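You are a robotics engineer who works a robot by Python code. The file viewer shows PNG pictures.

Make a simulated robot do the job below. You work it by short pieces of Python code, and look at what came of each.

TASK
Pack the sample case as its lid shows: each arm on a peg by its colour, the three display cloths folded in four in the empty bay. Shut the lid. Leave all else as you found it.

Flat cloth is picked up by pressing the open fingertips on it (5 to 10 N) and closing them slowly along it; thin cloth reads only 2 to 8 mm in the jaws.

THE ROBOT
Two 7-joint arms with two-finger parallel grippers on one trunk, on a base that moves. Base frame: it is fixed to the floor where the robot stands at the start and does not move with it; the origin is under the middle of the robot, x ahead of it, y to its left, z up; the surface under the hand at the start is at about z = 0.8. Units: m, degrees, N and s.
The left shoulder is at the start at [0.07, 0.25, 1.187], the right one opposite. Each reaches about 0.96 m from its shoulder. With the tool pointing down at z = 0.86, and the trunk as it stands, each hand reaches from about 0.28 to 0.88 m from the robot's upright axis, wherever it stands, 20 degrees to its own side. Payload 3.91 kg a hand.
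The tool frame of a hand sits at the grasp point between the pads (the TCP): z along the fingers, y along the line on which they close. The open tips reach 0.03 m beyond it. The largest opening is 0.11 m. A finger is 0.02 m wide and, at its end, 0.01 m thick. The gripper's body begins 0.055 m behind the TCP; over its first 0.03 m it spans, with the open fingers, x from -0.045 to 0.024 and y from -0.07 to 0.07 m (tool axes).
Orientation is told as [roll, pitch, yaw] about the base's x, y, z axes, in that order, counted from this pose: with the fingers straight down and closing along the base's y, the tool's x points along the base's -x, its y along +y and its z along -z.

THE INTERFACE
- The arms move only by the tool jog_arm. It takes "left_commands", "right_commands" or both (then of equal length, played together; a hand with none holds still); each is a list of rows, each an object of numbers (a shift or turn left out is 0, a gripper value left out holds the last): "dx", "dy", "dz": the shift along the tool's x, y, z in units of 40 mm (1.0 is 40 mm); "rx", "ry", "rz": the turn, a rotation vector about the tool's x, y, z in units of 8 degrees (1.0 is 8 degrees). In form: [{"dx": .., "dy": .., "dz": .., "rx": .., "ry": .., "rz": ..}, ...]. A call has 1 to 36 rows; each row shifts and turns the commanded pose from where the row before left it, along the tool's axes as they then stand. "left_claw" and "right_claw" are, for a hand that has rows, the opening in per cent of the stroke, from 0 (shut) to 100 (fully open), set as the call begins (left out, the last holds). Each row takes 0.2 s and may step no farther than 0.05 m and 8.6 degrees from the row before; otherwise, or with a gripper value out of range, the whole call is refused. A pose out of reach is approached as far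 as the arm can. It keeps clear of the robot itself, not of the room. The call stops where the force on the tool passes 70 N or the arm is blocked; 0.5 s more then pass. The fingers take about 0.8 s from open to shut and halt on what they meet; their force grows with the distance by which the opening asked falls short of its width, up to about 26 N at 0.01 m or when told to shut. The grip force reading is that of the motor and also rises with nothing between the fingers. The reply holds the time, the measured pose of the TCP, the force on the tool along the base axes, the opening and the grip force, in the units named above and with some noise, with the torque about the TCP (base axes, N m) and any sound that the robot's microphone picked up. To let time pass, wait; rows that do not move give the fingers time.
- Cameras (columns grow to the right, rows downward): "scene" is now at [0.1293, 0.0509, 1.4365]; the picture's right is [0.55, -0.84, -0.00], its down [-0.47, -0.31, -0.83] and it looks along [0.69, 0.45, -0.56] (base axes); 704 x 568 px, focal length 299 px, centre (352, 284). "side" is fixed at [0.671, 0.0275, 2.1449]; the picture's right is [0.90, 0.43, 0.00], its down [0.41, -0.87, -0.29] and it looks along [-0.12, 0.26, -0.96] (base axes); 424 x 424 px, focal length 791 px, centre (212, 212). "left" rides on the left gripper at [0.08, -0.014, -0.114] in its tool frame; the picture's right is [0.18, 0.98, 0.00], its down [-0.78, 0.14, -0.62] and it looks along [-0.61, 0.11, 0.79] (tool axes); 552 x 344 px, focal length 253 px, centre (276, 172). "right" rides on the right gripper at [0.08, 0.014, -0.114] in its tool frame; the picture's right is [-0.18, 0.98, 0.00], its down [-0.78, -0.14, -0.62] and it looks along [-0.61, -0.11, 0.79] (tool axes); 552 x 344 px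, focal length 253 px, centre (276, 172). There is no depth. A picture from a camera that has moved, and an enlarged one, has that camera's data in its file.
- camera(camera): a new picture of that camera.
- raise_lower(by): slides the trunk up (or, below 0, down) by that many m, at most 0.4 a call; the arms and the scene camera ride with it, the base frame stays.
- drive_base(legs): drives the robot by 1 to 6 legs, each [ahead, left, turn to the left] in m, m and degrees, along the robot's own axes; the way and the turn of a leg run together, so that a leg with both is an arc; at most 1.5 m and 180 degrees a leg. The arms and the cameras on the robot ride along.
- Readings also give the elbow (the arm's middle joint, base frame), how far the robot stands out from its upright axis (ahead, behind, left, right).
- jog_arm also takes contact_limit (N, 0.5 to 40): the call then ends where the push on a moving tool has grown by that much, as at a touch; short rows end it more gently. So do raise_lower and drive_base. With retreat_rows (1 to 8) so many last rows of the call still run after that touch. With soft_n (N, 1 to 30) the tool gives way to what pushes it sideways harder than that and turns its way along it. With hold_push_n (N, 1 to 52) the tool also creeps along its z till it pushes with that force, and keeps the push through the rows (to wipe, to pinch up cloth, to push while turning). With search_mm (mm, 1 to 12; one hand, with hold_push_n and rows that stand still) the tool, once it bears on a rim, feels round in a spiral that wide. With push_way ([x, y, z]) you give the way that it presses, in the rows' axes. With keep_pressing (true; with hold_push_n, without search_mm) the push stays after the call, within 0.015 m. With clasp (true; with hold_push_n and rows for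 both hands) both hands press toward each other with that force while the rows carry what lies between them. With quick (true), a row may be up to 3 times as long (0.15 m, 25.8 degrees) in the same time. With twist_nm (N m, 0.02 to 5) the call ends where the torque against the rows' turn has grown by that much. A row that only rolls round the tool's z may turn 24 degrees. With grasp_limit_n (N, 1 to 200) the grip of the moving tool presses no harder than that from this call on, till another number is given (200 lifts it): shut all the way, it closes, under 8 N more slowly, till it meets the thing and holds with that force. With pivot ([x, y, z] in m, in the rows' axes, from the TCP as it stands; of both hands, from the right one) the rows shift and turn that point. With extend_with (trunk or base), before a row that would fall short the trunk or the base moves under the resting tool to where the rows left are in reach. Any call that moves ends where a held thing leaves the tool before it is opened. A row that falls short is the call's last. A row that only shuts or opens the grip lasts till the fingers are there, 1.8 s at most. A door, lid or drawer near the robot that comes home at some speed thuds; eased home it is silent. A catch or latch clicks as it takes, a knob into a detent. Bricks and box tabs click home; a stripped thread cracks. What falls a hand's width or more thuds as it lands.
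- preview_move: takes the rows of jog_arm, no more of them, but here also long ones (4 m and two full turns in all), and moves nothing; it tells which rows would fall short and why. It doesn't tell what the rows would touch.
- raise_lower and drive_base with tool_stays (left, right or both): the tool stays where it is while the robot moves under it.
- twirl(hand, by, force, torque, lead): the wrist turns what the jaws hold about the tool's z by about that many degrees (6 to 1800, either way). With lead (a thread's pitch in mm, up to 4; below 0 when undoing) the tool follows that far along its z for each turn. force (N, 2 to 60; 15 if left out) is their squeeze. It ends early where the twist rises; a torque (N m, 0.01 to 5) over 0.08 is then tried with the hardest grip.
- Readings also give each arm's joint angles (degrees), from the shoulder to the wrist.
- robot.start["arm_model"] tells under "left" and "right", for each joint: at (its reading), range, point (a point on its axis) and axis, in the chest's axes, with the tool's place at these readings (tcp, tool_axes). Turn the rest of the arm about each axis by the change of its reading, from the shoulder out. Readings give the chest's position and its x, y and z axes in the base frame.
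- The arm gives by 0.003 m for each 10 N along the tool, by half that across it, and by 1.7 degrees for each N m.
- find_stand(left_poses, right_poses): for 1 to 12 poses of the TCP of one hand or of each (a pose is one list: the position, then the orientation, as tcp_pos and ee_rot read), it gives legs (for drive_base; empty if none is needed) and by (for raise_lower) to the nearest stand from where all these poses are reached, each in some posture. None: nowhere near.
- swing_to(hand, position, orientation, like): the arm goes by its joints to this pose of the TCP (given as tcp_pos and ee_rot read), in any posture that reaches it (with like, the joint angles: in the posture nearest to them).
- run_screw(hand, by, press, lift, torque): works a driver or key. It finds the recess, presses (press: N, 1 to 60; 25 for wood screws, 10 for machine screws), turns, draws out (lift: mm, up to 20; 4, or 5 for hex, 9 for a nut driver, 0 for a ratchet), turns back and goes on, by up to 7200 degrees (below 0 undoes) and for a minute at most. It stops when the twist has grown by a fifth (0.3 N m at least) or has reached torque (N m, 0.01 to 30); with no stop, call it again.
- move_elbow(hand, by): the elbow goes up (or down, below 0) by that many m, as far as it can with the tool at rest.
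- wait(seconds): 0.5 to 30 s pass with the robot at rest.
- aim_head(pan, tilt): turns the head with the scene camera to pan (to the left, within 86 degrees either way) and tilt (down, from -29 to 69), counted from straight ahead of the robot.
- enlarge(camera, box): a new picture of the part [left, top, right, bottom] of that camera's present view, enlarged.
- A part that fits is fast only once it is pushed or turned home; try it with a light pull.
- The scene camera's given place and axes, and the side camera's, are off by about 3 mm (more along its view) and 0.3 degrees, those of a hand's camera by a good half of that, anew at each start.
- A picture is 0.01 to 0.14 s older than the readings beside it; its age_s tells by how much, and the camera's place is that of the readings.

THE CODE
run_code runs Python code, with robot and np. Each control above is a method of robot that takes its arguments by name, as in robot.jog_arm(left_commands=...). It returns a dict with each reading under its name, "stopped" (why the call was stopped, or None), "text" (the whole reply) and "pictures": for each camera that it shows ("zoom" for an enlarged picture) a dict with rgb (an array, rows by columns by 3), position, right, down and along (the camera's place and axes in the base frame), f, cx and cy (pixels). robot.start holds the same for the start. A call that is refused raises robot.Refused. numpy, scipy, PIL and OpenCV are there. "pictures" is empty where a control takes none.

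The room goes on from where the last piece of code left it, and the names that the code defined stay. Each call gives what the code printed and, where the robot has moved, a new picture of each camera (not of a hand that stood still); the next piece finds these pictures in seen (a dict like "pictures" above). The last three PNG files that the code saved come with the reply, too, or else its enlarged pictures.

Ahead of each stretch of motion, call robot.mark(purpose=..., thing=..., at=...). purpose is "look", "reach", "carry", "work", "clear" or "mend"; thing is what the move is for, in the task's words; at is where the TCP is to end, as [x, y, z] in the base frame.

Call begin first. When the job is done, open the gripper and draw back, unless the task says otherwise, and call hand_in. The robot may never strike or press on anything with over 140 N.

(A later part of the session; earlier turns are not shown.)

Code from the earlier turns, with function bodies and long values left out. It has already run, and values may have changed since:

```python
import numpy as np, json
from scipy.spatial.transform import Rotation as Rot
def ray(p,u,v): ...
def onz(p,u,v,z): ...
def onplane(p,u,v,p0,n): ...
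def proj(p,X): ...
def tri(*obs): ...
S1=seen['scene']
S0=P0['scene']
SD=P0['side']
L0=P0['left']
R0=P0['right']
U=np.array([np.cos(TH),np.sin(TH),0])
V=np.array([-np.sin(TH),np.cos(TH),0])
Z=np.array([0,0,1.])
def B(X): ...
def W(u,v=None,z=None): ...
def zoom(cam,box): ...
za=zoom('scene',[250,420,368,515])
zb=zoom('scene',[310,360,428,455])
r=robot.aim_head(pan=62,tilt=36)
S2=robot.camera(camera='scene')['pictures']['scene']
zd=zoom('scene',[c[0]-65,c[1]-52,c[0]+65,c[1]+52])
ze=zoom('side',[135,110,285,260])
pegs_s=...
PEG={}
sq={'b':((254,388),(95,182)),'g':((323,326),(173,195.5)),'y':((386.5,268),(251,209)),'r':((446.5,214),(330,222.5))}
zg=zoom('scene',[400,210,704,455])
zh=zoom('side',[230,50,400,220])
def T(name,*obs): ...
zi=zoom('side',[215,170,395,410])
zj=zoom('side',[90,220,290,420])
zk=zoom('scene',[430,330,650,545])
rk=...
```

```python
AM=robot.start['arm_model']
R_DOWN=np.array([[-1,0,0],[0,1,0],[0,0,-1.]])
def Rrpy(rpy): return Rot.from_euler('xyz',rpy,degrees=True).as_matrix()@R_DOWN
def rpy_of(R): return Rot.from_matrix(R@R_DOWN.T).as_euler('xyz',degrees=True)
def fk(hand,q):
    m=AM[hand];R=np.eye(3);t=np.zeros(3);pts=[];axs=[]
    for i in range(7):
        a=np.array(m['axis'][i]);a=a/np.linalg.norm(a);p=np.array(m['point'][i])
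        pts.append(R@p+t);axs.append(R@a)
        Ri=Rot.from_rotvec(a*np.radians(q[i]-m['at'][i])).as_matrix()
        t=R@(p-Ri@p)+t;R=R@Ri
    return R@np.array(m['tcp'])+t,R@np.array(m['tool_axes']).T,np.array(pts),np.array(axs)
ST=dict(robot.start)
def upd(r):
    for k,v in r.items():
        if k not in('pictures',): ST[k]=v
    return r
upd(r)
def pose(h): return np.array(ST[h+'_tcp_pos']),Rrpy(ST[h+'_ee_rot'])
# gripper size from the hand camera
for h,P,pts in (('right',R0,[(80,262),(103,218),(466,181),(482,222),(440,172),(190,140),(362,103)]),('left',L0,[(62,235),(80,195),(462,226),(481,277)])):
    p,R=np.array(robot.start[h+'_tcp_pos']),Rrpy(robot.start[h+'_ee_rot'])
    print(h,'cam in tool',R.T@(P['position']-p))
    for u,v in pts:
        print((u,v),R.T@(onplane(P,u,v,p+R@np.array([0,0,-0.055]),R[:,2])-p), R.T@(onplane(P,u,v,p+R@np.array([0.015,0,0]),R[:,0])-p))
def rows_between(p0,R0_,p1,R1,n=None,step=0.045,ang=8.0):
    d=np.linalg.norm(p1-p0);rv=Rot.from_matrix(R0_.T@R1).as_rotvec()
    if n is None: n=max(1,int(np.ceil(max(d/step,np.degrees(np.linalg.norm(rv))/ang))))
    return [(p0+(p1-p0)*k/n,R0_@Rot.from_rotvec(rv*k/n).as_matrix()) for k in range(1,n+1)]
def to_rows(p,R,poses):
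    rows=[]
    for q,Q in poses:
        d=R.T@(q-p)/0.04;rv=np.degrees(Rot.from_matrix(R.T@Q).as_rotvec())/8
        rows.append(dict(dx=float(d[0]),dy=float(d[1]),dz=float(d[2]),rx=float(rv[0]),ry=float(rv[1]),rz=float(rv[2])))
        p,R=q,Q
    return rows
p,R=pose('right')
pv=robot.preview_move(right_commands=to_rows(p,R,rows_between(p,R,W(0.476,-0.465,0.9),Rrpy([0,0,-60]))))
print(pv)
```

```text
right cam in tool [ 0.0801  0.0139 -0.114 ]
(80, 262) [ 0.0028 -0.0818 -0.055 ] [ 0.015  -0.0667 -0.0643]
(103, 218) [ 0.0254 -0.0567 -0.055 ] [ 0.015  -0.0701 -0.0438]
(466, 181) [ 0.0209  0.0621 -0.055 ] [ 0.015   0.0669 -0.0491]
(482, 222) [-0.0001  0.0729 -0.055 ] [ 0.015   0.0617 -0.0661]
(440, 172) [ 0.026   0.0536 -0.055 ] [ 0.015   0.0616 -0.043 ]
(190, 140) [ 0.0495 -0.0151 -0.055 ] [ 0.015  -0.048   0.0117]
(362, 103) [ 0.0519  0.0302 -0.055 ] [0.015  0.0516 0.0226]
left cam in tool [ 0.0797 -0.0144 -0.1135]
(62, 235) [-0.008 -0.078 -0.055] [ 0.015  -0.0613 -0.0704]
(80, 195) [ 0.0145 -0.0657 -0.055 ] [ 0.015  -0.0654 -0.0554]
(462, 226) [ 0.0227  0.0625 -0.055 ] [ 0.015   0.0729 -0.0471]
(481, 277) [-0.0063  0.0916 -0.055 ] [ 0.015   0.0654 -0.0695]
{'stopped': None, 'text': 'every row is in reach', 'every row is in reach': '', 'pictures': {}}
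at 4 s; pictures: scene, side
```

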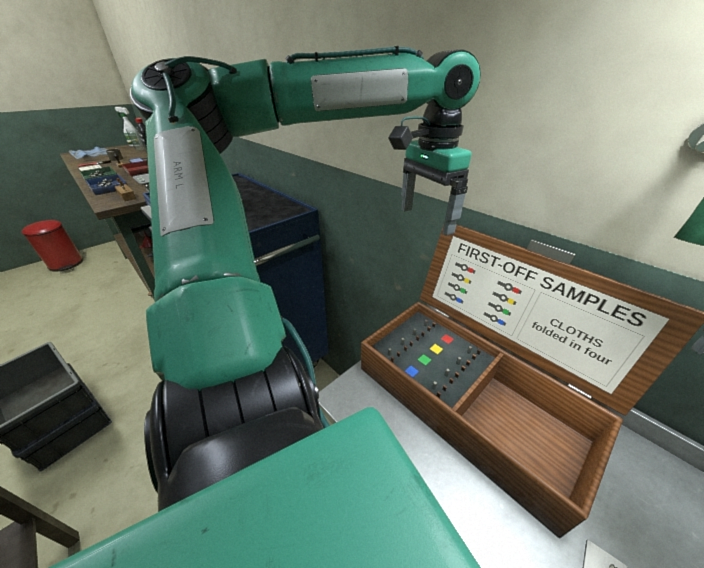

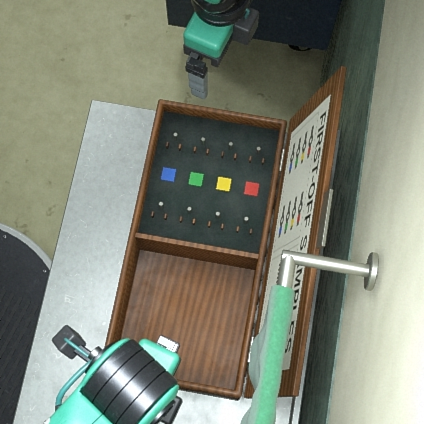

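```python
print('chair foot',B(onz(S2,78,548,0)),'crate',B(onz(S2,110,422,0)),B(onz(S2,42,470,0)),'cab',B(onz(S2,325,365,0.05)))
print('base rim',[B(onz(SD,u,v,0.3)) for u,v in ((0,224),(25,238),(48,260))])
def chest(cu,cv,hd,z=1.1864):
    return W(cu,cv,z),Rot.from_euler('z',hd,degrees=True).as_matrix()
def chest_now(): return np.array(ST['chest position']),np.array(ST['chest axes']).T
def ik(hand,q0,p,R,ch,it=60,wel=None):
    c,C=ch;pt=C.T@(p-c);Rt=C.T@R;q=np.array(q0,float);rg=np.array(AM[hand]['range'])
    for _ in range(it):
        t,Rr,pts,axs=fk(hand,q)
        e=np.r_[pt-t,0.3*Rot.from_matrix(Rt@Rr.T).as_rotvec()]
        if np.linalg.norm(e)<1e-4: break
        J=np.vstack([np.cross(axs,t-pts).T,0.3*axs.T])
        dq=J.T@np.linalg.solve(J@J.T+1e-4*np.eye(6),e)
        m=np.abs(dq).max()
        if m>0.2:dq*=0.2/m
        q=np.clip(q+np.degrees(dq),rg[:,0],rg[:,1])
    t,Rr,pts,axs=fk(hand,q)
    return q,np.linalg.norm(e),(C@pts.T).T+c
def Rb(yaw,roll=0,pitch=0):
    "tool down, yaw from the bench's ahead; roll about u, pitch about v (bench axes)"
    Bm=np.stack([U,V,Z],1)
    return Bm@Rot.from_euler('zxy',[yaw,roll,pitch],degrees=True).as_matrix()@R_DOWN
def sim(hand,q,ch,wps):
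    "wps: (u,v,z,yaw)"
    for a,b in zip(wps[:-1],wps[1:]):
        for s in np.linspace(0,1,16)[1:]:
            w=np.array(a)*(1-s)+np.array(b)*s
            q,e,pts=ik(hand,q,W(*w[:3]),Rb(w[3]),ch)
        print(np.round(b,3),np.round(q),round(e,4),'elbow',B(pts[3]))
    return q
for cu,cv,hd in ((0.0,0.16,28),(0.0,0.2,20)):
    ch=chest(cu,cv,hd);q=np.array(ST['right_joint angles'])
    t=B(ch[1]@fk('right',q)[0]+ch[0]);print('start',t)
    sim('right',q,ch,[(*t,hd-14.7),(0.424,-0.15,0.845,-75),(0.50,0.345,0.92,-90),(0.476,-0.465,0.845,-75),(0.645,0.345,0.92,-90),(0.502,-0.375,0.845,-266),(0.645,0.219,0.92,-90),(0.522,-0.459,0.845,-260),(0.55,0.345,0.92,-90)])
```

```text
chair foot [-0.415   0.9724  0.    ] crate [-0.2321  1.4605  0.    ] [-0.4954  1.4057  0.    ] cab [0.7503 0.9729 0.05  ]
base rim [array([0.0552, 0.2723, 0.3   ]), array([0.1236, 0.2495, 0.3   ]), array([0.1912, 0.2069, 0.3   ])]
start [0.5452 0.3271 1.1874]
[  0.424  -0.15    0.845 -75.   ] [  88.   87. -118.  133. -111.   69.  -42.] 0.0 elbow [ 0.2543 -0.448   1.1754]
[  0.5     0.345   0.92  -90.   ] [  89.    9. -100.   91.  -91.   80.    6.] 0.0 elbow [ 0.5192 -0.0191  1.1761]
[  0.476  -0.465   0.845 -75.   ] [  92.  104. -114.   95.  -93.   68. -101.] 0.0 elbow [ 0.1326 -0.4703  1.1743]
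[  0.645   0.345   0.92  -90.   ] [  89.    5. -102.   65.  -85.   79.  -18.] 0.0001 elbow [0.5154 0.0047 1.1787]
[   0.502   -0.375    0.845 -266.   ] [  91.   99. -114.  103.  -96.   68.  105.] 0.0 elbow [ 0.1722 -0.4674  1.1763]
[  0.645   0.219   0.92  -90.   ] [  92.   23. -105.   83.  -86.   76.  -17.] 0.0 elbow [ 0.5195 -0.119   1.1955]
[   0.522   -0.459    0.845 -260.   ] [  93.   98. -115.   89.  -90.   68.   85.] 0.0 elbow [ 0.1791 -0.4664  1.1751]
[  0.55    0.345   0.92  -90.   ] [  91.    8. -104.   84.  -87.   77.   -2.] 0.0 elbow [ 0.5187 -0.0149  1.1922]
start [0.5631 0.2896 1.1874]
[  0.424  -0.15    0.845 -75.   ] [  88.   79. -116.  127. -107.   69.  -49.] 0.0 elbow [ 0.2174 -0.424   1.1748]
[  0.5     0.345   0.92  -90.   ] [ 88.   5. -99.  90. -92.  81.   1.] 0.0 elbow [ 0.4883 -0.0203  1.1706]
[  0.476  -0.465   0.845 -75.   ] [  90.   91. -113.   86.  -88.   67. -105.] 0.0 elbow [ 0.1348 -0.4427  1.178 ]
[  0.645   0.345   0.92  -90.   ] [  88.   -1. -101.   61.  -86.   80.  -23.] 0.0001 elbow [0.4843 0.017  1.1725]
[   0.502   -0.375    0.845 -266.   ] [  89.   87. -111.   95.  -92.   67.  100.] 0.0 elbow [ 0.1659 -0.4378  1.1776]
[  0.645   0.219   0.92  -90.   ] [  91.   17. -103.   79.  -87.   78.  -23.] 0.0 elbow [ 0.4847 -0.1061  1.1869]
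[   0.522   -0.459    0.845 -260.   ] [  88.   85. -112.   79.  -86.   67.   79.] 0.0 elbow [ 0.1807 -0.4346  1.1771]
[  0.55    0.345   0.92  -90.   ] [  90.    3. -102.   82.  -88.   78.   -7.] 0.0 elbow [ 0.488  -0.0126  1.1845]
at 4 s; pictures: none, as the robot has not moved
```

```python
def leg_to(cu,cv,hd):
    x,y,h=ST['robot x, y, heading'];t=W(cu,cv,0)[:2]-np.array([x,y]);hr=np.radians(h)
    d=np.array([[np.cos(hr),np.sin(hr)],[-np.sin(hr),np.cos(hr)]])@t
    ph=np.radians(hd-h)
    M=np.eye(2) if abs(ph)<1e-4 else np.array([[np.sin(ph),-(1-np.cos(ph))],[1-np.cos(ph),np.sin(ph)]])/ph
    a=np.linalg.solve(M,d);return [float(a[0]),float(a[1]),float(hd-h)]
def brief(r,hs=('right',)):
    upd(r)
    print('t',r.get('t'),'stopped',r['stopped'])
    for h in hs:
        p,R=pose(h);Bm=np.stack([U,V,Z],1)
        e=Rot.from_matrix(Bm.T@R@R_DOWN.T).as_euler('zxy',degrees=True)
        print(h,'uvz',B(p),'yaw,roll,pitch',np.round(e,1),'F',B(r[h+'_wrist_force']).round(1),'w',r[h+'_grip_width'],'gf',r[h+'_grip_force'],'q',r[h+'_joint angles'],'elb',B(r[h+'_elbow']).round(3))
    ex=[l for l in r['text'].split('\n') if not l.startswith(('left_','right_','t:','trunk','robot x','stands','chest','head'))]
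    if ex: print(ex)
lg=leg_to(0.0,0.2,22);print(lg)
robot.mark(purpose='reach',thing='the arms on the sheet',at=W(0.563,0.31,1.187).tolist())
r=robot.drive_base(legs=[lg]);brief(r,('left','right'));print(r['robot x, y, heading'])
r=robot.aim_head(pan=-28,tilt=44);upd(r)
```

```text
[-0.014321994617509857, 0.20011635752027557, 22.1]
t 5.8 stopped None
left uvz [0.3988 0.738  1.2175] yaw,roll,pitch [7.6 0.  0.5] F [-0.2  0.1  1.1] w 0.1098 gf 0.1 q [-7.0, 118.6, 19.1, 103.5, 120.1, -93.4, 21.2] elb [0.033 0.805 1.38 ]
right uvz [0.5668 0.3114 1.1823] yaw,roll,pitch [ 7.2  0.  -0.3] F [-0.2 -0.1  0.1] w 0.1098 gf 0.0 q [109.8, 10.8, -89.1, 81.8, -71.7, 97.0, -107.5] elb [ 0.477 -0.049  1.322]
[-0.0512, 0.1886, 22.0]
at 8 s; pictures: scene, right, left, side
```

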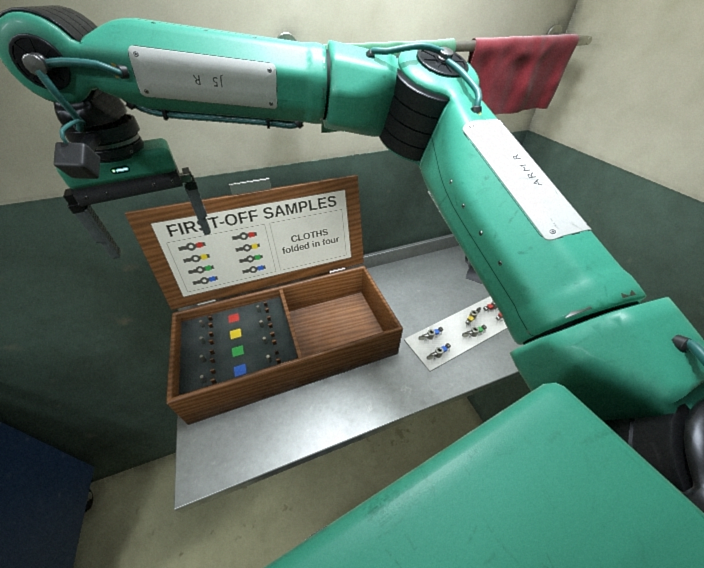

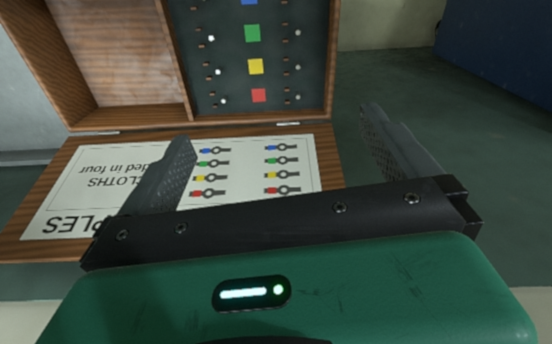

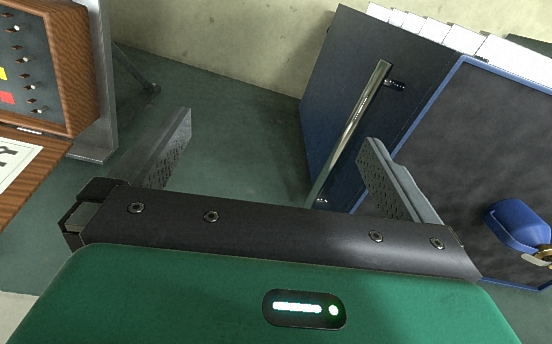

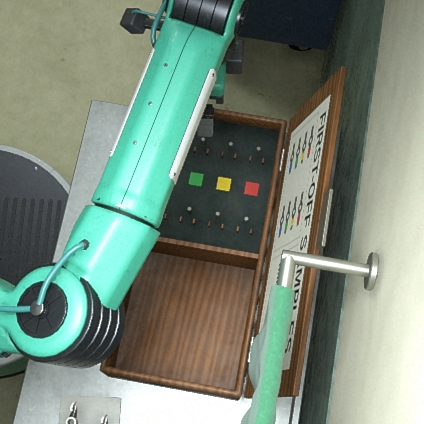

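```python
S3=seen['scene']
zr=zoom('scene',[440,10,620,155])
zs=zoom('scene',[395,285,513,380])
zt=zoom('side',[50,354,150,424])
CMD={h:pose(h) for h in ('left','right')}
Bm=np.stack([U,V,Z],1)
def state(h):
    p,R=CMD[h];e=Rot.from_matrix(Bm.T@R@R_DOWN.T).as_euler('zxy',degrees=True)
    y=YAW[h];e[0]=y+((e[0]-y+180)%360-180)
    return np.r_[B(p),e]
YAW={'left':7.6,'right':7.2}
def full(w):
    w=list(w);return np.array(w+[0]*(6-len(w)),float)
def dense(wps,rad=0.06,n=24):
    "polyline with rounded corners in (u,v,z,yaw,roll,pitch)"
    wps=[np.array(w,float) for w in wps];out=[wps[0]]
    def seg(a,b):
        for s in np.linspace(0,1,n+1)[1:]: out.append(a*(1-s)+b*s)
    cur=wps[0]
    for i in range(1,len(wps)-1):
        a,b,c=wps[i-1],wps[i],wps[i+1]
        la=max(np.linalg.norm(b[:3]-a[:3]),1e-6);lc=max(np.linalg.norm(c[:3]-b[:3]),1e-6)
        fa=min(rad/la,0.5 if i>1 else 0.7);fc=min(rad/lc,0.5 if i<len(wps)-2 else 0.7)
        s0=b+(a-b)*fa;s1=b+(c-b)*fc
        seg(cur,s0)
        for s in np.linspace(0,1,n+1)[1:]: out.append((1-s)**2*s0+2*s*(1-s)*b+s*s*s1)
        cur=s1
    seg(cur,wps[-1]);return np.array(out)
def topose(w): return W(*w[:3]),Rb(*w[3:6])
def costs(D,step,ang):
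    Ps=[topose(w) for w in D]
    return np.array([max(np.linalg.norm(b[0]-a[0])/step,np.degrees(Rot.from_matrix(a[1].T@b[1]).magnitude())/ang,1e-6) for a,b in zip(Ps[:-1],Ps[1:])])
def profile(L,ease=(True,True)):
    n=max(1,int(np.ceil(L)))
    while True:
        w=np.ones(n)
        if n>=3:
            if ease[0]: w[0]=0.45
            if ease[1]: w[-1]=0.35
        if n>=6:
            if ease[0]: w[1]=0.8
            if ease[1]: w[-2]=0.7
        if w.sum()>=L: return np.cumsum(w)/w.sum()
        n+=1
def plan(paths,step=0.046,ang=8.0,rad=0.06,ease=(True,True)):
    "paths: {hand:[waypoints]}; with two hands the lists are of equal length and run together"
    D={h:dense([state(h)]+[full(w) for w in wps],rad) for h,wps in paths.items()}
    c=np.max([costs(d,step,ang) for d in D.values()],0);s=np.r_[0,np.cumsum(c)]
    t=profile(s[-1],ease)*s[-1]
    return {h:np.stack([np.interp(t,s,d[:,j]) for j in range(6)],1) for h,d in D.items()}
LOG=[]
def play(pl,claw=None,hold=0,pre=0,quiet=False,**kw):
    n=len(next(iter(pl.values())));args={}
    rows={h:[{'dx':0.}]*pre+to_rows(*CMD[h],[topose(w) for w in ws])+[{'dx':0.}]*hold for h,ws in pl.items()}
    n=n+hold+pre
    for i in range(0,n,36):
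        args={h+'_commands':rw[i:i+36] for h,rw in rows.items()}
        if claw and i==0:
            for h,c in claw.items(): args[h+'_claw']=float(c)
        r=robot.jog_arm(**args,**kw);upd(r);LOG.append(r['text'])
        if r['stopped']: break
    for h,ws in pl.items():
        YAW[h]=ws[-1][3];p,R=pose(h);pc,Rc=topose(ws[-1])
        err=B(p-pc)
        CMD[h]=(p,R) if (r['stopped'] or kw.get('hold_push_n') or kw.get('soft_n')) else (pc,Rc)
        if not quiet: print(h,'rows',n,'err mm',np.round(err*1000,1),'rot err',np.round(np.degrees(Rot.from_matrix(Rc.T@R).as_rotvec()),1))
    if not quiet: brief(r,tuple(pl))
    return r
def preview(pl):
    n=len(next(iter(pl.values())));k=max(1,int(np.ceil(n/36)))
    a={h+'_commands':to_rows(*CMD[h],[topose(w) for w in list(ws[k-1::k])]) for h,ws in pl.items()}
    return robot.preview_move(**a)['text']
def go(h,wps,claw=None,step=0.046,ang=8.0,rad=0.06,ease=(True,True),check=True,**kw):
    pl=plan({h:wps},step,ang,rad,ease)
    if check:
        t=preview(pl)
        if 'every row is in reach' not in t: print('PREVIEW',t);raise RuntimeError('preview')
    return play(pl,None if claw is None else {h:claw},**kw)
def mark(purpose,thing,w): robot.mark(purpose=purpose,thing=thing,at=[float(x) for x in W(*w[:3])])
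pl=plan({'right':[(0.44,-0.13,1.0,-70),(0.424,-0.15,0.90,-78)]});print(pl['right'].round(3));print(preview(pl))
```

```text
[[  0.561   0.294   1.175   4.09    0.036  -0.286]
 [  0.552   0.262   1.162  -1.438   0.033  -0.264]
 [  0.541   0.223   1.146  -8.349   0.03   -0.238]
 [  0.529   0.183   1.129 -15.259   0.027  -0.211]
 [  0.518   0.144   1.113 -22.17    0.023  -0.184]
 [  0.507   0.104   1.097 -29.08    0.02   -0.158]
 [  0.496   0.065   1.08  -35.991   0.017  -0.131]
 [  0.484   0.025   1.064 -42.902   0.013  -0.104]
 [  0.473  -0.014   1.048 -49.812   0.01   -0.078]
 [  0.462  -0.054   1.031 -56.723   0.006  -0.051]
 [  0.45   -0.093   1.014 -63.604   0.003  -0.025]
 [  0.44   -0.124   0.985 -69.845   0.001  -0.007]
 [  0.431  -0.141   0.945 -74.391   0.     -0.   ]
 [  0.426  -0.147   0.915 -76.8     0.      0.   ]
 [  0.424  -0.15    0.9   -78.      0.      0.   ]]
every row is in reach
at 8 s; pictures: scene, side, 028_zoom.png, 029_zoom.png, 030_zoom.png
```

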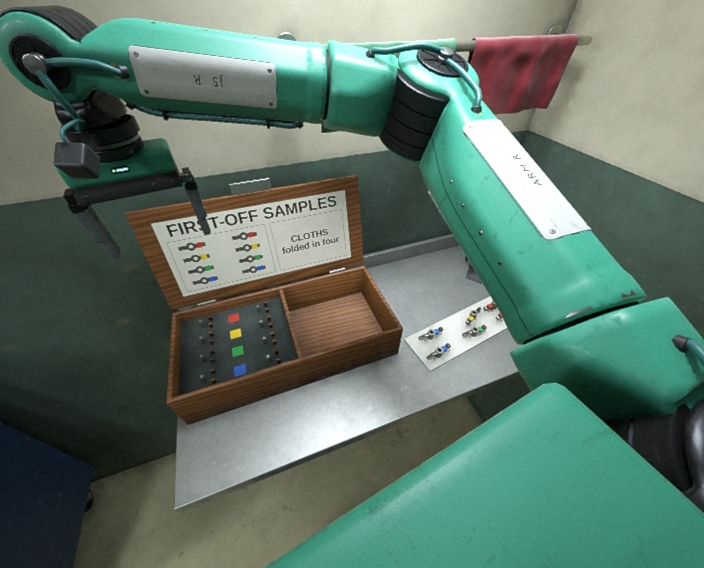

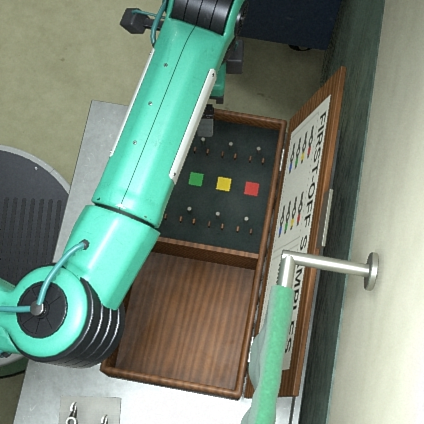

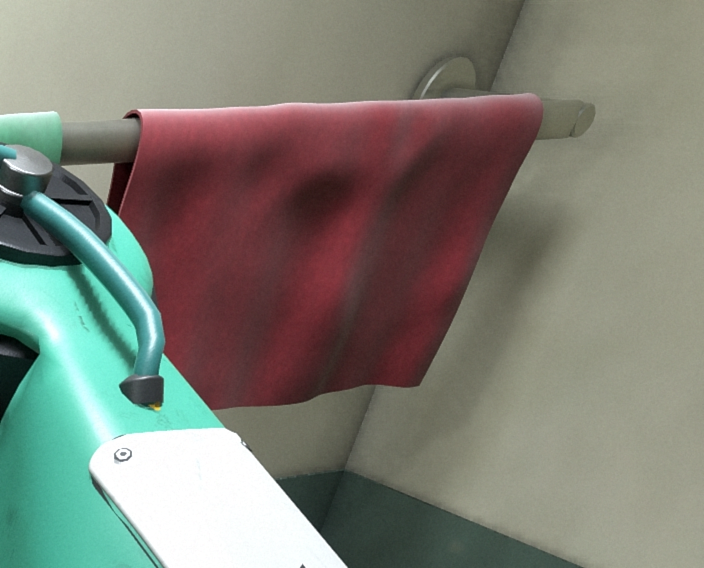

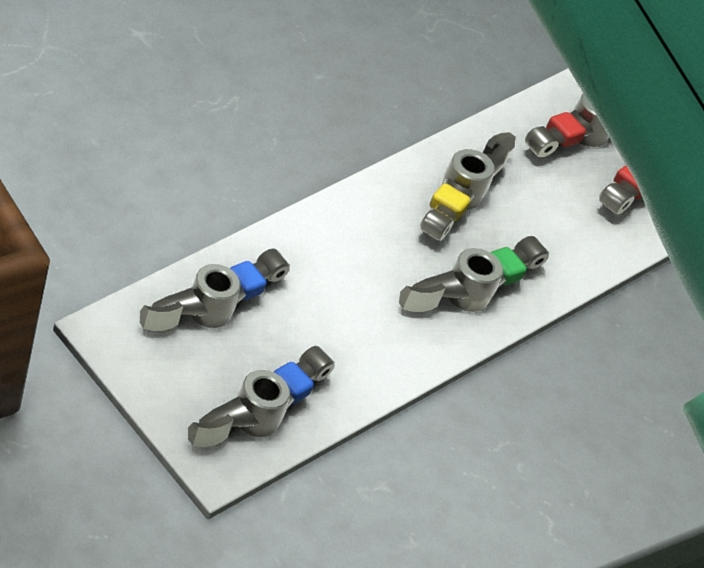

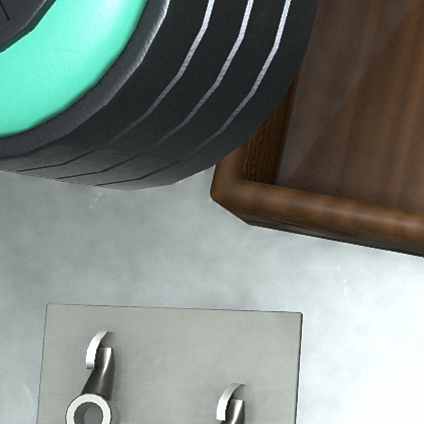

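```python
T('b2 top',(zs,265,388),(zt,91,413),(za,253,428))
T('b2 top scene only',(zs,265,388),(za,253,428))
T('b1 top',(zs,218,281),(za,208,272))
T('y1 top',(zs,472,164),(zb,163,376))
T('sheet FL',(zs,208,513),(zt,47,304))
T('sheet BL',(zs,54,322),(zt,302,313))
mark('reach','blue arm',(0.424,-0.15,0.90))
r=go('right',[(0.44,-0.13,1.0,-70),(0.424,-0.15,0.90,-78)],claw=28)
H1=r['pictures']['right']
zh1=zoom('right',[170,20,380,200])
```

```text
b2 top [ 0.4481 -0.0359  0.8287] [ 0.4243 -0.1484  0.8287] [0.0022 0.0037 0.0022]
b2 top scene only [ 0.446  -0.0371  0.8316] [ 0.422  -0.1491  0.8316] [0.0011 0.0011]
b1 top [ 0.4973 -0.0334  0.8326] [ 0.4726 -0.1585  0.8326] [0.0006 0.0006]
y1 top [ 0.548  -0.1615  0.8313] [ 0.4891 -0.2953  0.8313] [0.0008 0.0008]
sheet FL [ 0.4102 -0.006   0.8087] [ 0.3952 -0.1099  0.8087] [0.0018 0.0018]
sheet BL [0.5014 0.033  0.8095] [ 0.4934 -0.0953  0.8095] [0.0021 0.0021]
right rows 15 err mm [-0.5 -0.5  1.2] rot err [ 0.2 -0.1 -0.3]
t 12.0 stopped None
right uvz [ 0.4235 -0.1505  0.9012] yaw,roll,pitch [-77.7  -0.1   0.2] F [ 0.  -0.2 -0.2] w 0.0312 gf 0.1 q [93.4, 86.2, -111.3, 131.8, -102.0, 76.7, -47.9] elb [ 0.196 -0.431  1.182]
["right joints allow a turn about the tool's z of: [220.0, -120.0]"]
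Traceback (most recent call last):
  File "code14", line 10, in <module>
    H1=r['pictures']['right']
       ~~~~~~~~~~~~~^^^^^^^^^
KeyError: 'right'
at 12 s; pictures: scene, right, side
```

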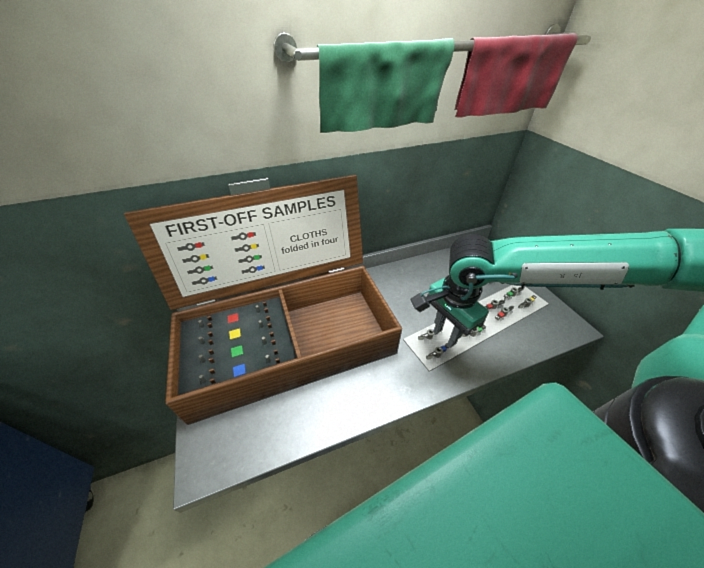

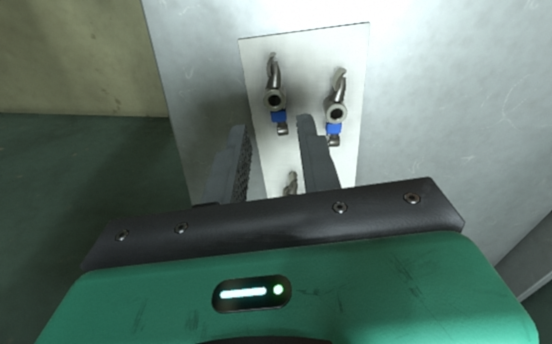

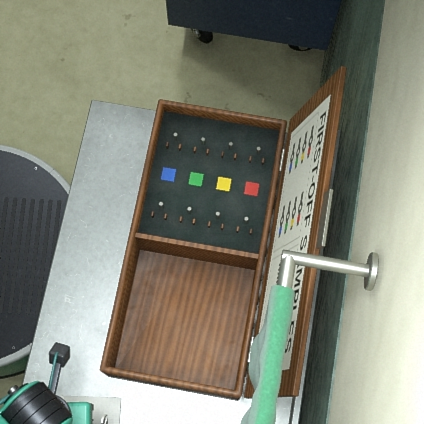

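```python
zh1=zoom('right',[205,45,365,145])
zs1=zoom('scene',[385,280,503,375])
zc1=zoom('scene',[300,20,480,165])
print(zh1['rgb'].shape,zh1['f'])
```

```text
(344, 552, 3) 869.7
at 12 s; pictures: 036_zoom.png, 037_zoom.png, 038_zoom.png
```

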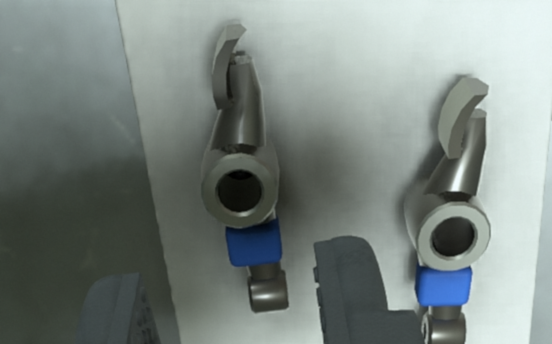

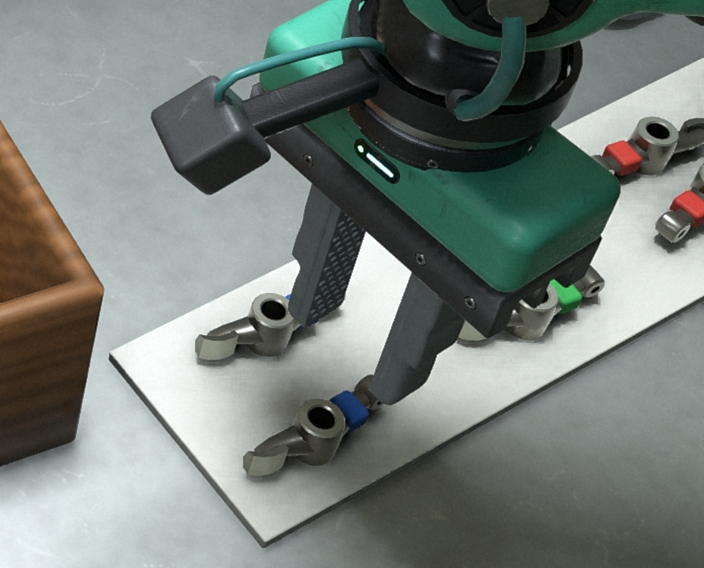

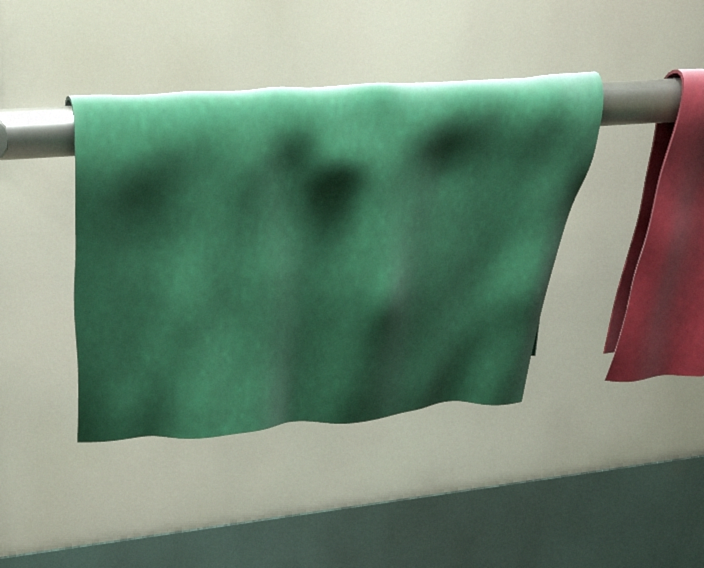

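```python
def intool(h,X):
    p,R=pose(h);return R.T@(X-p)
p,R=pose('right')
for u,v in ((316,242),(139,273),(366,238),(95,283)):
    print('tip',intool('right',onplane(zh1,u,v,p+R[:,2]*0.03,R[:,2])))
X=T('b2',(zh1,239.5,189),(zs1,320.5,417.5))
X=T('b1',(zh1,454,236),(zs1,270.5,309.5))
X=T('sheet FL',(seen['right'],238.5,38.5),(zs1,264,542))
X=T('sheet BL',(seen['right'],369.5,22),(zs1,109,355))
for z in (0.826,0.83):
    a=onz(zh1,239.5,189,z);print(z,B(a),'dia',np.linalg.norm(onz(zh1,201,193,z)-onz(zh1,278,185,z)),'bore',np.linalg.norm(onz(zh1,217,191,z)-onz(zh1,262,187,z)))
    for nm,uv,dz in (('band',(255,249),-0.004),('adj',(268,296),-0.006),('shoe',(229,65),-0.004)):
        d=B(onz(zh1,*uv,z+dz)-a);print(nm,d,np.degrees(np.arctan2(d[1],d[0])))
```

```text
tip [0.0101 0.0143 0.03  ]
tip [ 0.0098 -0.0183  0.03  ]
tip [0.0092 0.0232 0.03  ]
tip [ 0.0092 -0.0268  0.03  ]
b2 [ 0.4439 -0.0333  0.8357] [ 0.4209 -0.1449  0.8357] [0.002 0.002]
b1 [ 0.4887 -0.0255  0.846 ] [ 0.4662 -0.1487  0.846 ] [0.0014 0.0014]
sheet FL [ 0.4082 -0.0056  0.8113] [ 0.3934 -0.109   0.8113] [0.0015 0.0015]
sheet BL [0.4921 0.0334 0.8185] [ 0.4845 -0.0926  0.8185] [0.0009 0.0009]
0.826 [ 0.4215 -0.1468  0.826 ] dia 0.017482337003861217 bore 0.010200317485247511
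band [ 0.0042 -0.0165 -0.004 ] -75.66792068939083
adj [ 0.0081 -0.0303 -0.006 ] -75.01980330868487
shoe [-0.003   0.0255 -0.004 ] 96.81075670735149
0.83 [ 0.4215 -0.1452  0.83  ] dia 0.017111948508016697 bore 0.009984209063949928
band [ 0.0041 -0.0162 -0.004 ] -75.69532928620504
adj [ 0.0079 -0.0297 -0.006 ] -75.04297838708572
shoe [-0.003   0.0249 -0.004 ] 96.81900877156174
at 12 s; pictures: none, as the robot has not moved
```

```python
CAMOFF={'right':np.array([0,0.002,0.]),'left':np.zeros(3)}
def hz(h,box=None):
    p=dict(zoom(h,box) if box is not None else robot.camera(camera=h)['pictures'][h]);P,R=pose(h)
    p['position']=np.array(p['position'])+R@CAMOFF[h];p['tcp']=(P,R);return p
zh1c=dict(zh1);zh1c['position']=zh1['position']+pose('right')[1]@CAMOFF['right']
mark('reach','blue arm',(0.4235,-0.146,0.847))
r=go('right',[(0.4235,-0.146,0.87,-75.5),(0.4235,-0.146,0.847,-75.5)],step=0.025)
zh2=hz('right',[205,75,365,175])
```

```text
right rows 4 err mm [-0.2 -0.6  0.7] rot err [-0.1 -0.1 -0. ]
t 13.1 stopped None
right uvz [ 0.4233 -0.1466  0.8477] yaw,roll,pitch [-75.5  -0.1  -0.1] F [-0.2 -0.3  0.1] w 0.0312 gf 0.1 q [87.0, 83.0, -114.3, 129.1, -108.6, 69.3, -47.5] elb [ 0.216 -0.425  1.175]
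["right joints allow a turn about the tool's z of: [220.0, -120.0]"]
at 13 s; pictures: scene, right, side, 041_zoom.png
```

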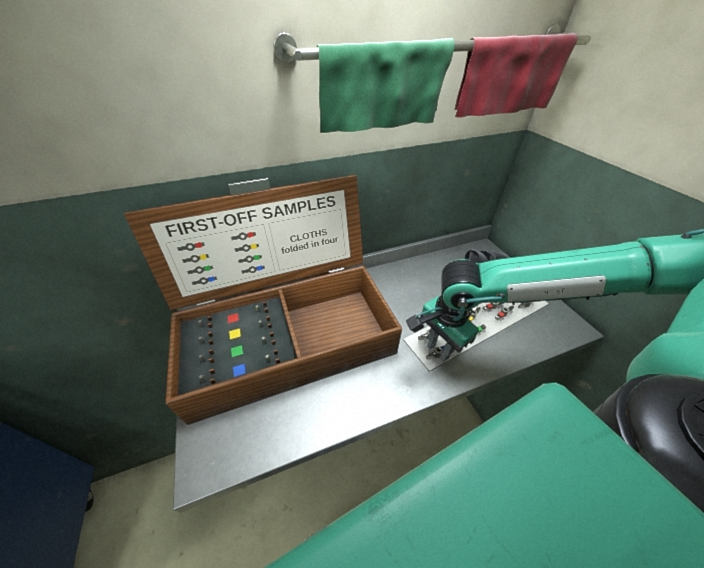

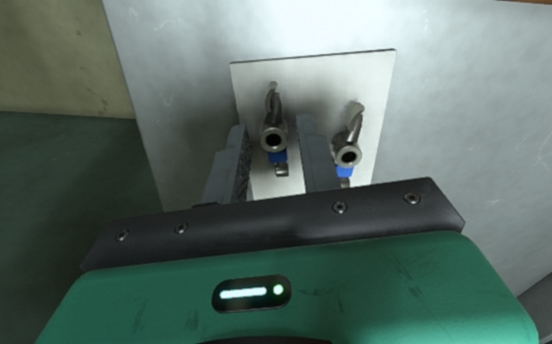

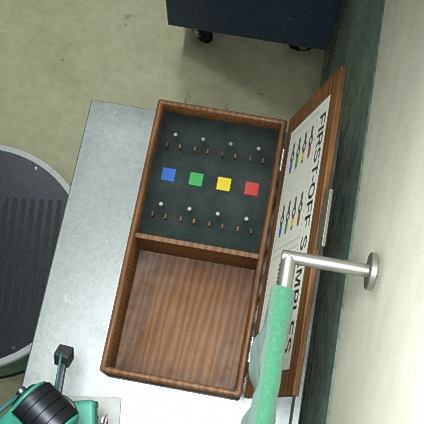

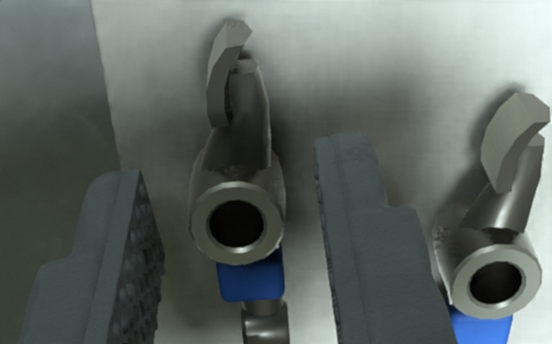

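```python
X=T('b2',(zh1c,239.5,189),(zh2,237,223));print(intool('right',X))
X1=T('b1',(zh1c,454,236),(zh2,497,282))
print('dia',np.linalg.norm(onz(zh2,191,228,X[2])-onz(zh2,283,218,X[2])),'bore',np.linalg.norm(onz(zh2,210,226,X[2])-onz(zh2,264,220,X[2])))
Hb=hz('right')
Ha=dict(zh1c);Ha.update(f=252.8,cx=276,cy=172)
T('sheet FL',(Ha,238.5,38.5),(Hb,230,63));T('sheet BL',(Ha,369.5,22),(Hb,396,50))
zs2=zoom('scene',[385,290,485,370])
```

```text
b2 [ 0.4468 -0.0345  0.8251] [ 0.4234 -0.1468  0.8251] [0.0001 0.0001]
[-0.0001 -0.      0.0226]
b1 [ 0.499  -0.0318  0.8231] [ 0.4745 -0.1574  0.8231] [0.0001 0.0001]
dia 0.016822945903486094 bore 0.009877800234208377
sheet FL [ 0.4099 -0.0037  0.8086] [ 0.3956 -0.1076  0.8086] [0.0002 0.0002]
sheet BL [0.4986 0.0329 0.8031] [ 0.4906 -0.0947  0.8031] [0.0002 0.0002]
at 13 s; pictures: 044_zoom.png
```

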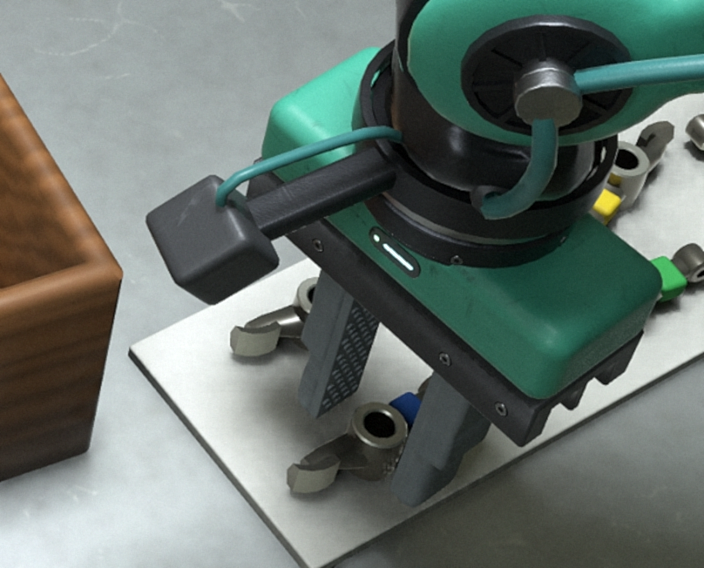

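```python
def claw(h,c,n=1,**kw):
    r=robot.jog_arm(**{h+'_commands':[{'dx':0.}]*n,h+'_claw':float(c)},**kw);upd(r);LOG.append(r['text']);brief(r,(h,));return r
r=go('right',[(0.4235,-0.146,0.8425,-75.5)],quiet=True)
r=claw('right',0)
zg1=hz('right',[205,75,365,175])
if 0.012<r['right_grip_width']<0.022:
    mark('carry','blue arm',(0.5013,0.3447,0.917))
    r=go('right',[(0.425,-0.146,0.985,-77),(0.495,0.20,0.985,-90),(0.5013,0.31,0.968,-90)],rad=0.07)
    zp1=hz('right',[205,75,365,175]);zp2=hz('right',[215,0,455,150])
```

```text
t 14.2 stopped None
right uvz [ 0.4227 -0.1467  0.8434] yaw,roll,pitch [-75.5  -0.1  -0. ] F [-0.4  0.1  0.2] w 0.0182 gf 25.9 q [86.5, 82.8, -114.5, 128.8, -109.0, 68.8, -47.3] elb [ 0.218 -0.424  1.174]
["right joints allow a turn about the tool's z of: [220.0, -120.0]"]
right rows 15 err mm [-0.3 -1.7  1.3] rot err [-0.2 -0.1 -0.2]
t 18.4 stopped None
right uvz [0.501  0.3083 0.9693] yaw,roll,pitch [-89.8  -0.1  -0.2] F [-0.2  0.1 -0.4] w 0.0179 gf 26.4 q [95.8, 12.7, -100.3, 99.6, -86.2, 80.1, 3.3] elb [ 0.498 -0.059  1.223]
["right joints allow a turn about the tool's z of: [170.0, -170.0]"]
at 18 s; pictures: scene, right, side, 048_zoom.png, 051_zoom.png, 052_zoom.png
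```

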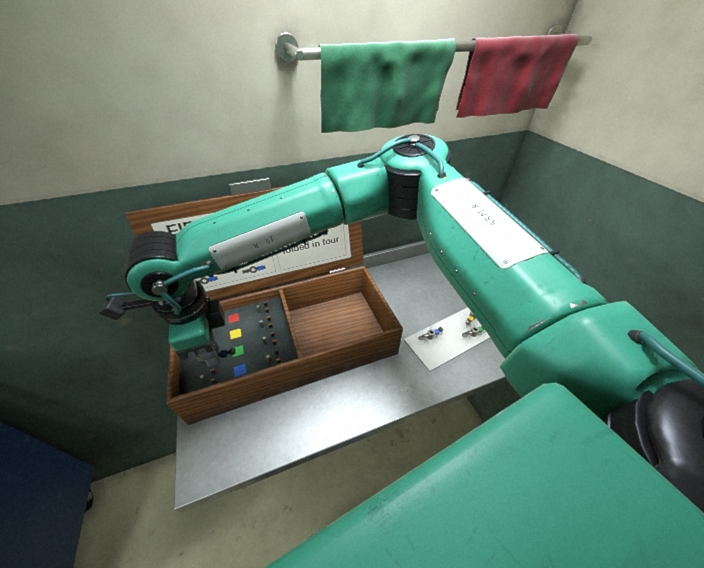

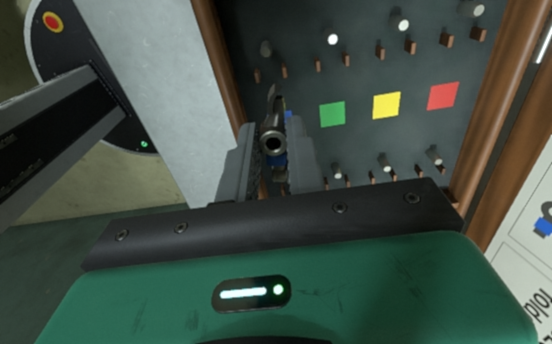

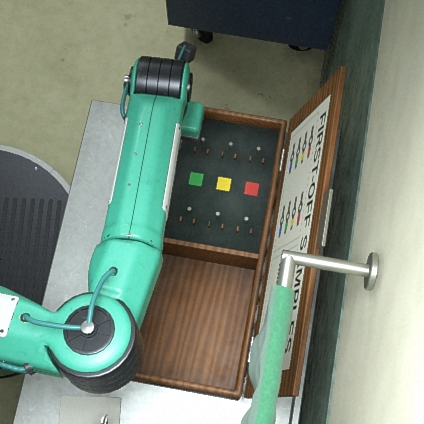

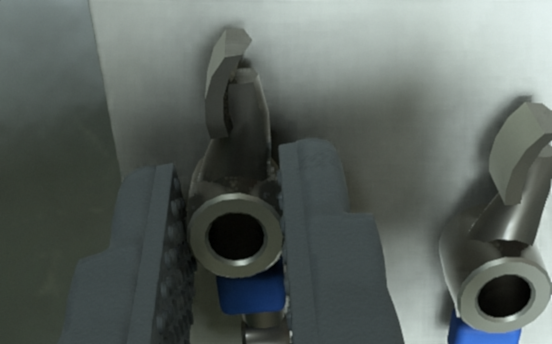

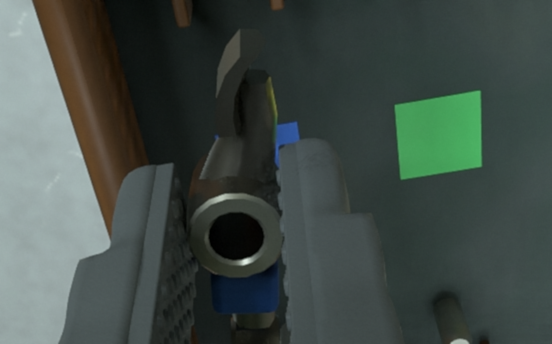

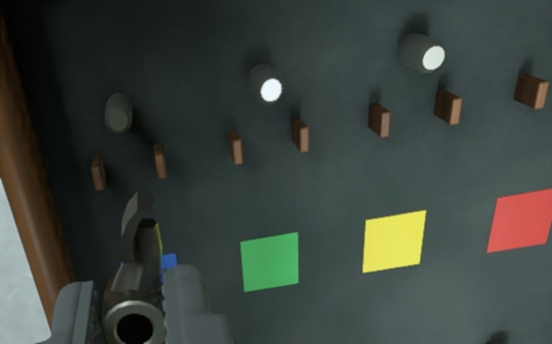

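```python
from scipy.optimize import least_squares
GRID={c+s:np.array([0.5013+0.04777*i,0.3447 if s=='L' else 0.2194,0.896]) for i,c in enumerate('bgyr') for s in 'LR'}
Hf=hz('right')
def fitgrid(obs,fixz=None):
    def res(x):
        out=[]
        for k,(p,u,v) in obs.items():
            g=GRID[k]-GRID['gL'];g=Rot.from_euler('z',x[3]).apply(g)+GRID['gL']+x[:3]
            out+=list((proj(p,W(*g))[0]-[u,v])/p['f']*0.19)
        if fixz is not None: out.append((x[2]-fixz)*10)
        return np.array(out)*1000
    s=least_squares(res,np.zeros(4));print('shift mm',s.x[:3]*1000,'yaw',np.degrees(s.x[3]),'res',s.fun.round(2));return s.x
x=fitgrid({'bL':(zp2,118,120),'gL':(zp2,271,89),'yL':(zp2,433,57),'rL':(Hf,479.3,10.5),'gR':(Hf,338,175),'yR':(Hf,387.5,168.5),'rR':(Hf,439,162)})
for k,uv in (('bL',(118,120)),('gL',(271,89)),('yL',(433,57))): print(k,B(onz(zp2,*uv,0.896+x[2])))
def held(p,bore,band,zt=0.019):
    P,R=p['tcp'];a=R.T@(onplane(p,*bore,P+R[:,2]*zt,R[:,2])-P);b=R.T@(onplane(p,*band,P+R[:,2]*(zt+0.004),R[:,2])-P)
    d=b-a;print('bore in tool',a,'band',d,'angle',np.degrees(np.arctan2(d[1],-d[0])));return a
held(zg1,(237,236),(252,293));held(zp1,(236.5,235),(245.5,292))
```

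```text
shift mm [ 0.9949  1.0954 -9.765 ] yaw 0.2777060765046149 res [ 0.09 -0.17  0.14  0.07  0.23  0.04 -0.34 -0.33  0.18  0.55 -0.07  0.27 -0.26 -0.24]
bL [0.5022 0.3454 0.8862]
gL [0.5499 0.3459 0.8862]
yL [0.5976 0.3461 0.8862]
bore in tool [-0.0005 -0.0001  0.019 ] band [-0.0155  0.      0.004 ] angle 0.0040949308899704655
bore in tool [-0.0005 -0.0001  0.019 ] band [-0.0153 -0.0011  0.004 ] angle -4.174292323649254
at 18 s; pictures: none, as the robot has not moved
```

```python
def err(h): return B(pose(h)[0]-CMD[h][0])
tgt=np.array([0.5022,0.346])
r=go('right',[(tgt[0],tgt[1]+0.001,0.958,-87),(tgt[0],tgt[1]+0.001,0.933,-87)],step=0.025,rad=0.02)
e=err('right');c=tgt-e[:2]
r=go('right',[(c[0],c[1],0.928,-87),(c[0],c[1],0.903,-87)],step=0.004,rad=0.002,contact_limit=5,check=False)
zp3=hz('right',[205,75,365,175])
zs3=zoom('scene',[150,320,268,415])
```

```text
right rows 4 err mm [-0.5 -1.7  1.3] rot err [-0.2  0.1  0.1]
t 19.7 stopped None
right uvz [0.5017 0.3453 0.9343] yaw,roll,pitch [-87.1   0.1  -0.2] F [-0.2 -0.1 -0.3] w 0.0179 gf 25.4 q [92.5, 7.1, -101.8, 93.7, -88.6, 78.3, 0.7] elb [ 0.5   -0.021  1.2  ]
["right joints allow a turn about the tool's z of: [170.0, -170.0]"]
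right rows 10 err mm [-0.6 -1.2  5.5] rot err [-0.1 -0.   0.1]
t 22.2 stopped stopped in row 10 (right hand): the force on the tool changed by as much as was asked; the commanded pose now lies on the row's line, as far along as the tool got
right uvz [0.5021 0.3465 0.9085] yaw,roll,pitch [-87.1   0.   -0.1] F [-0.  -0.1  0.5] w 0.0179 gf 26.2 q [90.5, 6.6, -103.2, 92.7, -90.5, 76.6, 0.6] elb [ 0.5   -0.017  1.185]
["right joints allow a turn about the tool's z of: [170.0, -170.0]", "stopped in row 10 (right hand): the force on the tool changed by as much as was asked; the commanded pose now lies on the row's line, as far along as the tool got"]
at 22 s; pictures: scene, right, side, 058_zoom.png, 059_zoom.png
```

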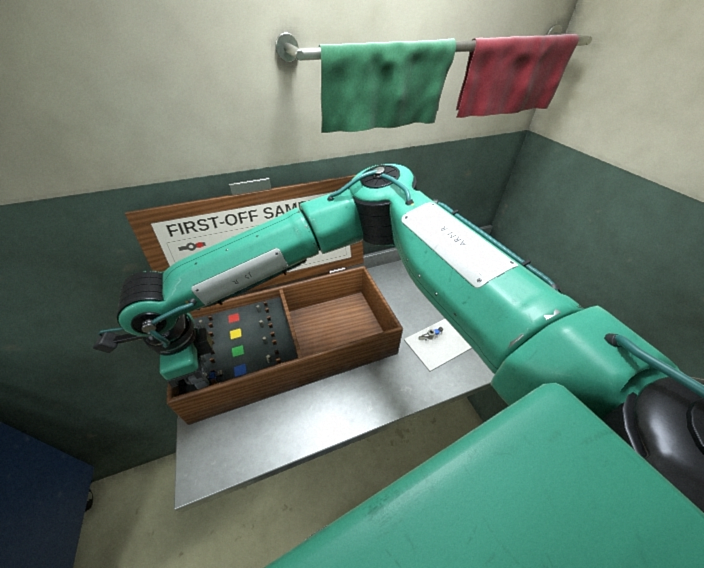

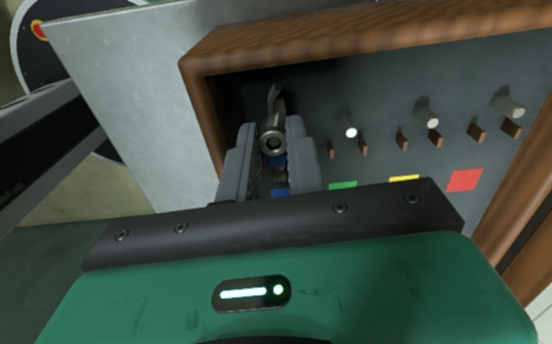

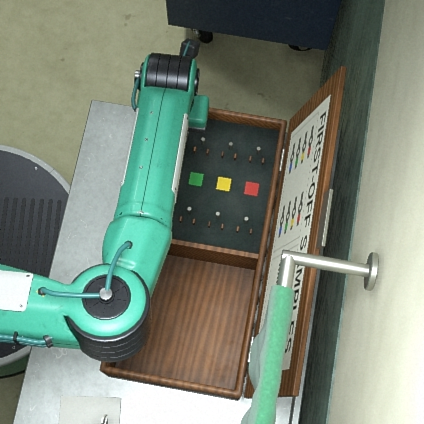

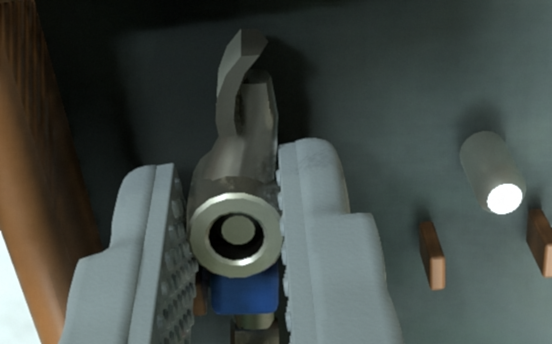

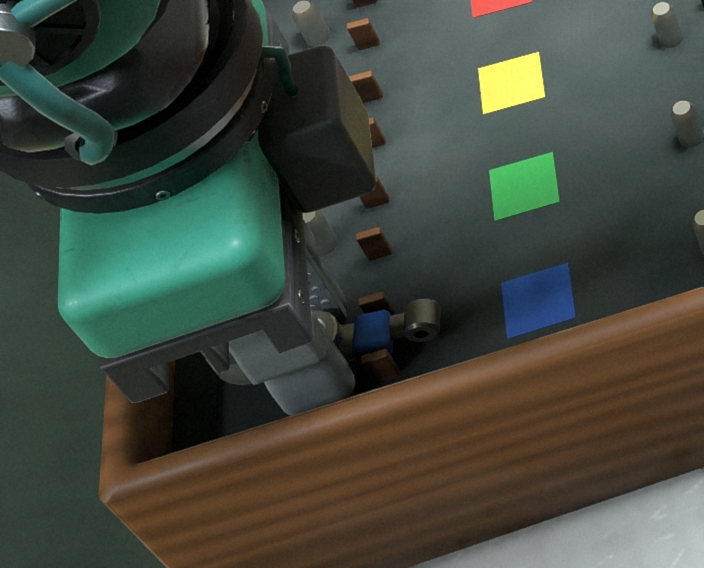

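```python
def online(h,p0,p1,R):
    "after a stop: the commanded pose lies on the row's line"
    m=pose(h)[0];d=(p1-p0)/np.linalg.norm(p1-p0);CMD[h]=(p0+d*np.dot(m-p0,d),R)
online('right',W(c[0],c[1],0.928),W(c[0],c[1],0.903),Rb(-87))
a=onz(zh1c,454,236,0.824);b=onz(zh1c,443.5,287,0.820);d=B(b-a);print(B(a),np.degrees(np.arctan2(d[1],d[0])))
mark('clear','blue arm',(c[0],c[1],0.96))
r=claw('right',23)
mark('reach','blue arm',(0.475,-0.157,0.8425))
r=go('right',[(c[0],c[1],0.985,-87),(0.477,-0.157,0.975,-84),(0.475,-0.157,0.87,-84),(0.475,-0.157,0.8425,-84)],rad=0.06)
zh2=hz('right',[205,75,365,175])
zs3=zoom('scene',[150,320,268,415])
```

```text
[ 0.4744 -0.1569  0.824 ] -86.39566206003569
t 22.7 stopped None
right uvz [0.5026 0.3466 0.9085] yaw,roll,pitch [-87.1   0.   -0.1] F [-0.  -0.1  0.4] w 0.0251 gf 0.0 q [90.4, 6.6, -103.2, 92.6, -90.5, 76.7, 0.5] elb [ 0.5   -0.016  1.185]
["right joints allow a turn about the tool's z of: [170.0, -170.0]"]
right rows 17 err mm [-0.2 -1.8 -0.3] rot err [ 0.1 -0.2 -0.1]
t 26.7 stopped None
right uvz [ 0.4748 -0.1588  0.8422] yaw,roll,pitch [-83.9  -0.2   0.1] F [-0.2 -0.1  0.1] w 0.0251 gf 0.0 q [86.9, 78.8, -112.4, 120.3, -104.2, 68.6, -44.4] elb [ 0.245 -0.415  1.173]
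["right joints allow a turn about the tool's z of: [210.0, -120.0]"]
at 27 s; pictures: scene, right, side, 064_zoom.png, 065_zoom.png
```

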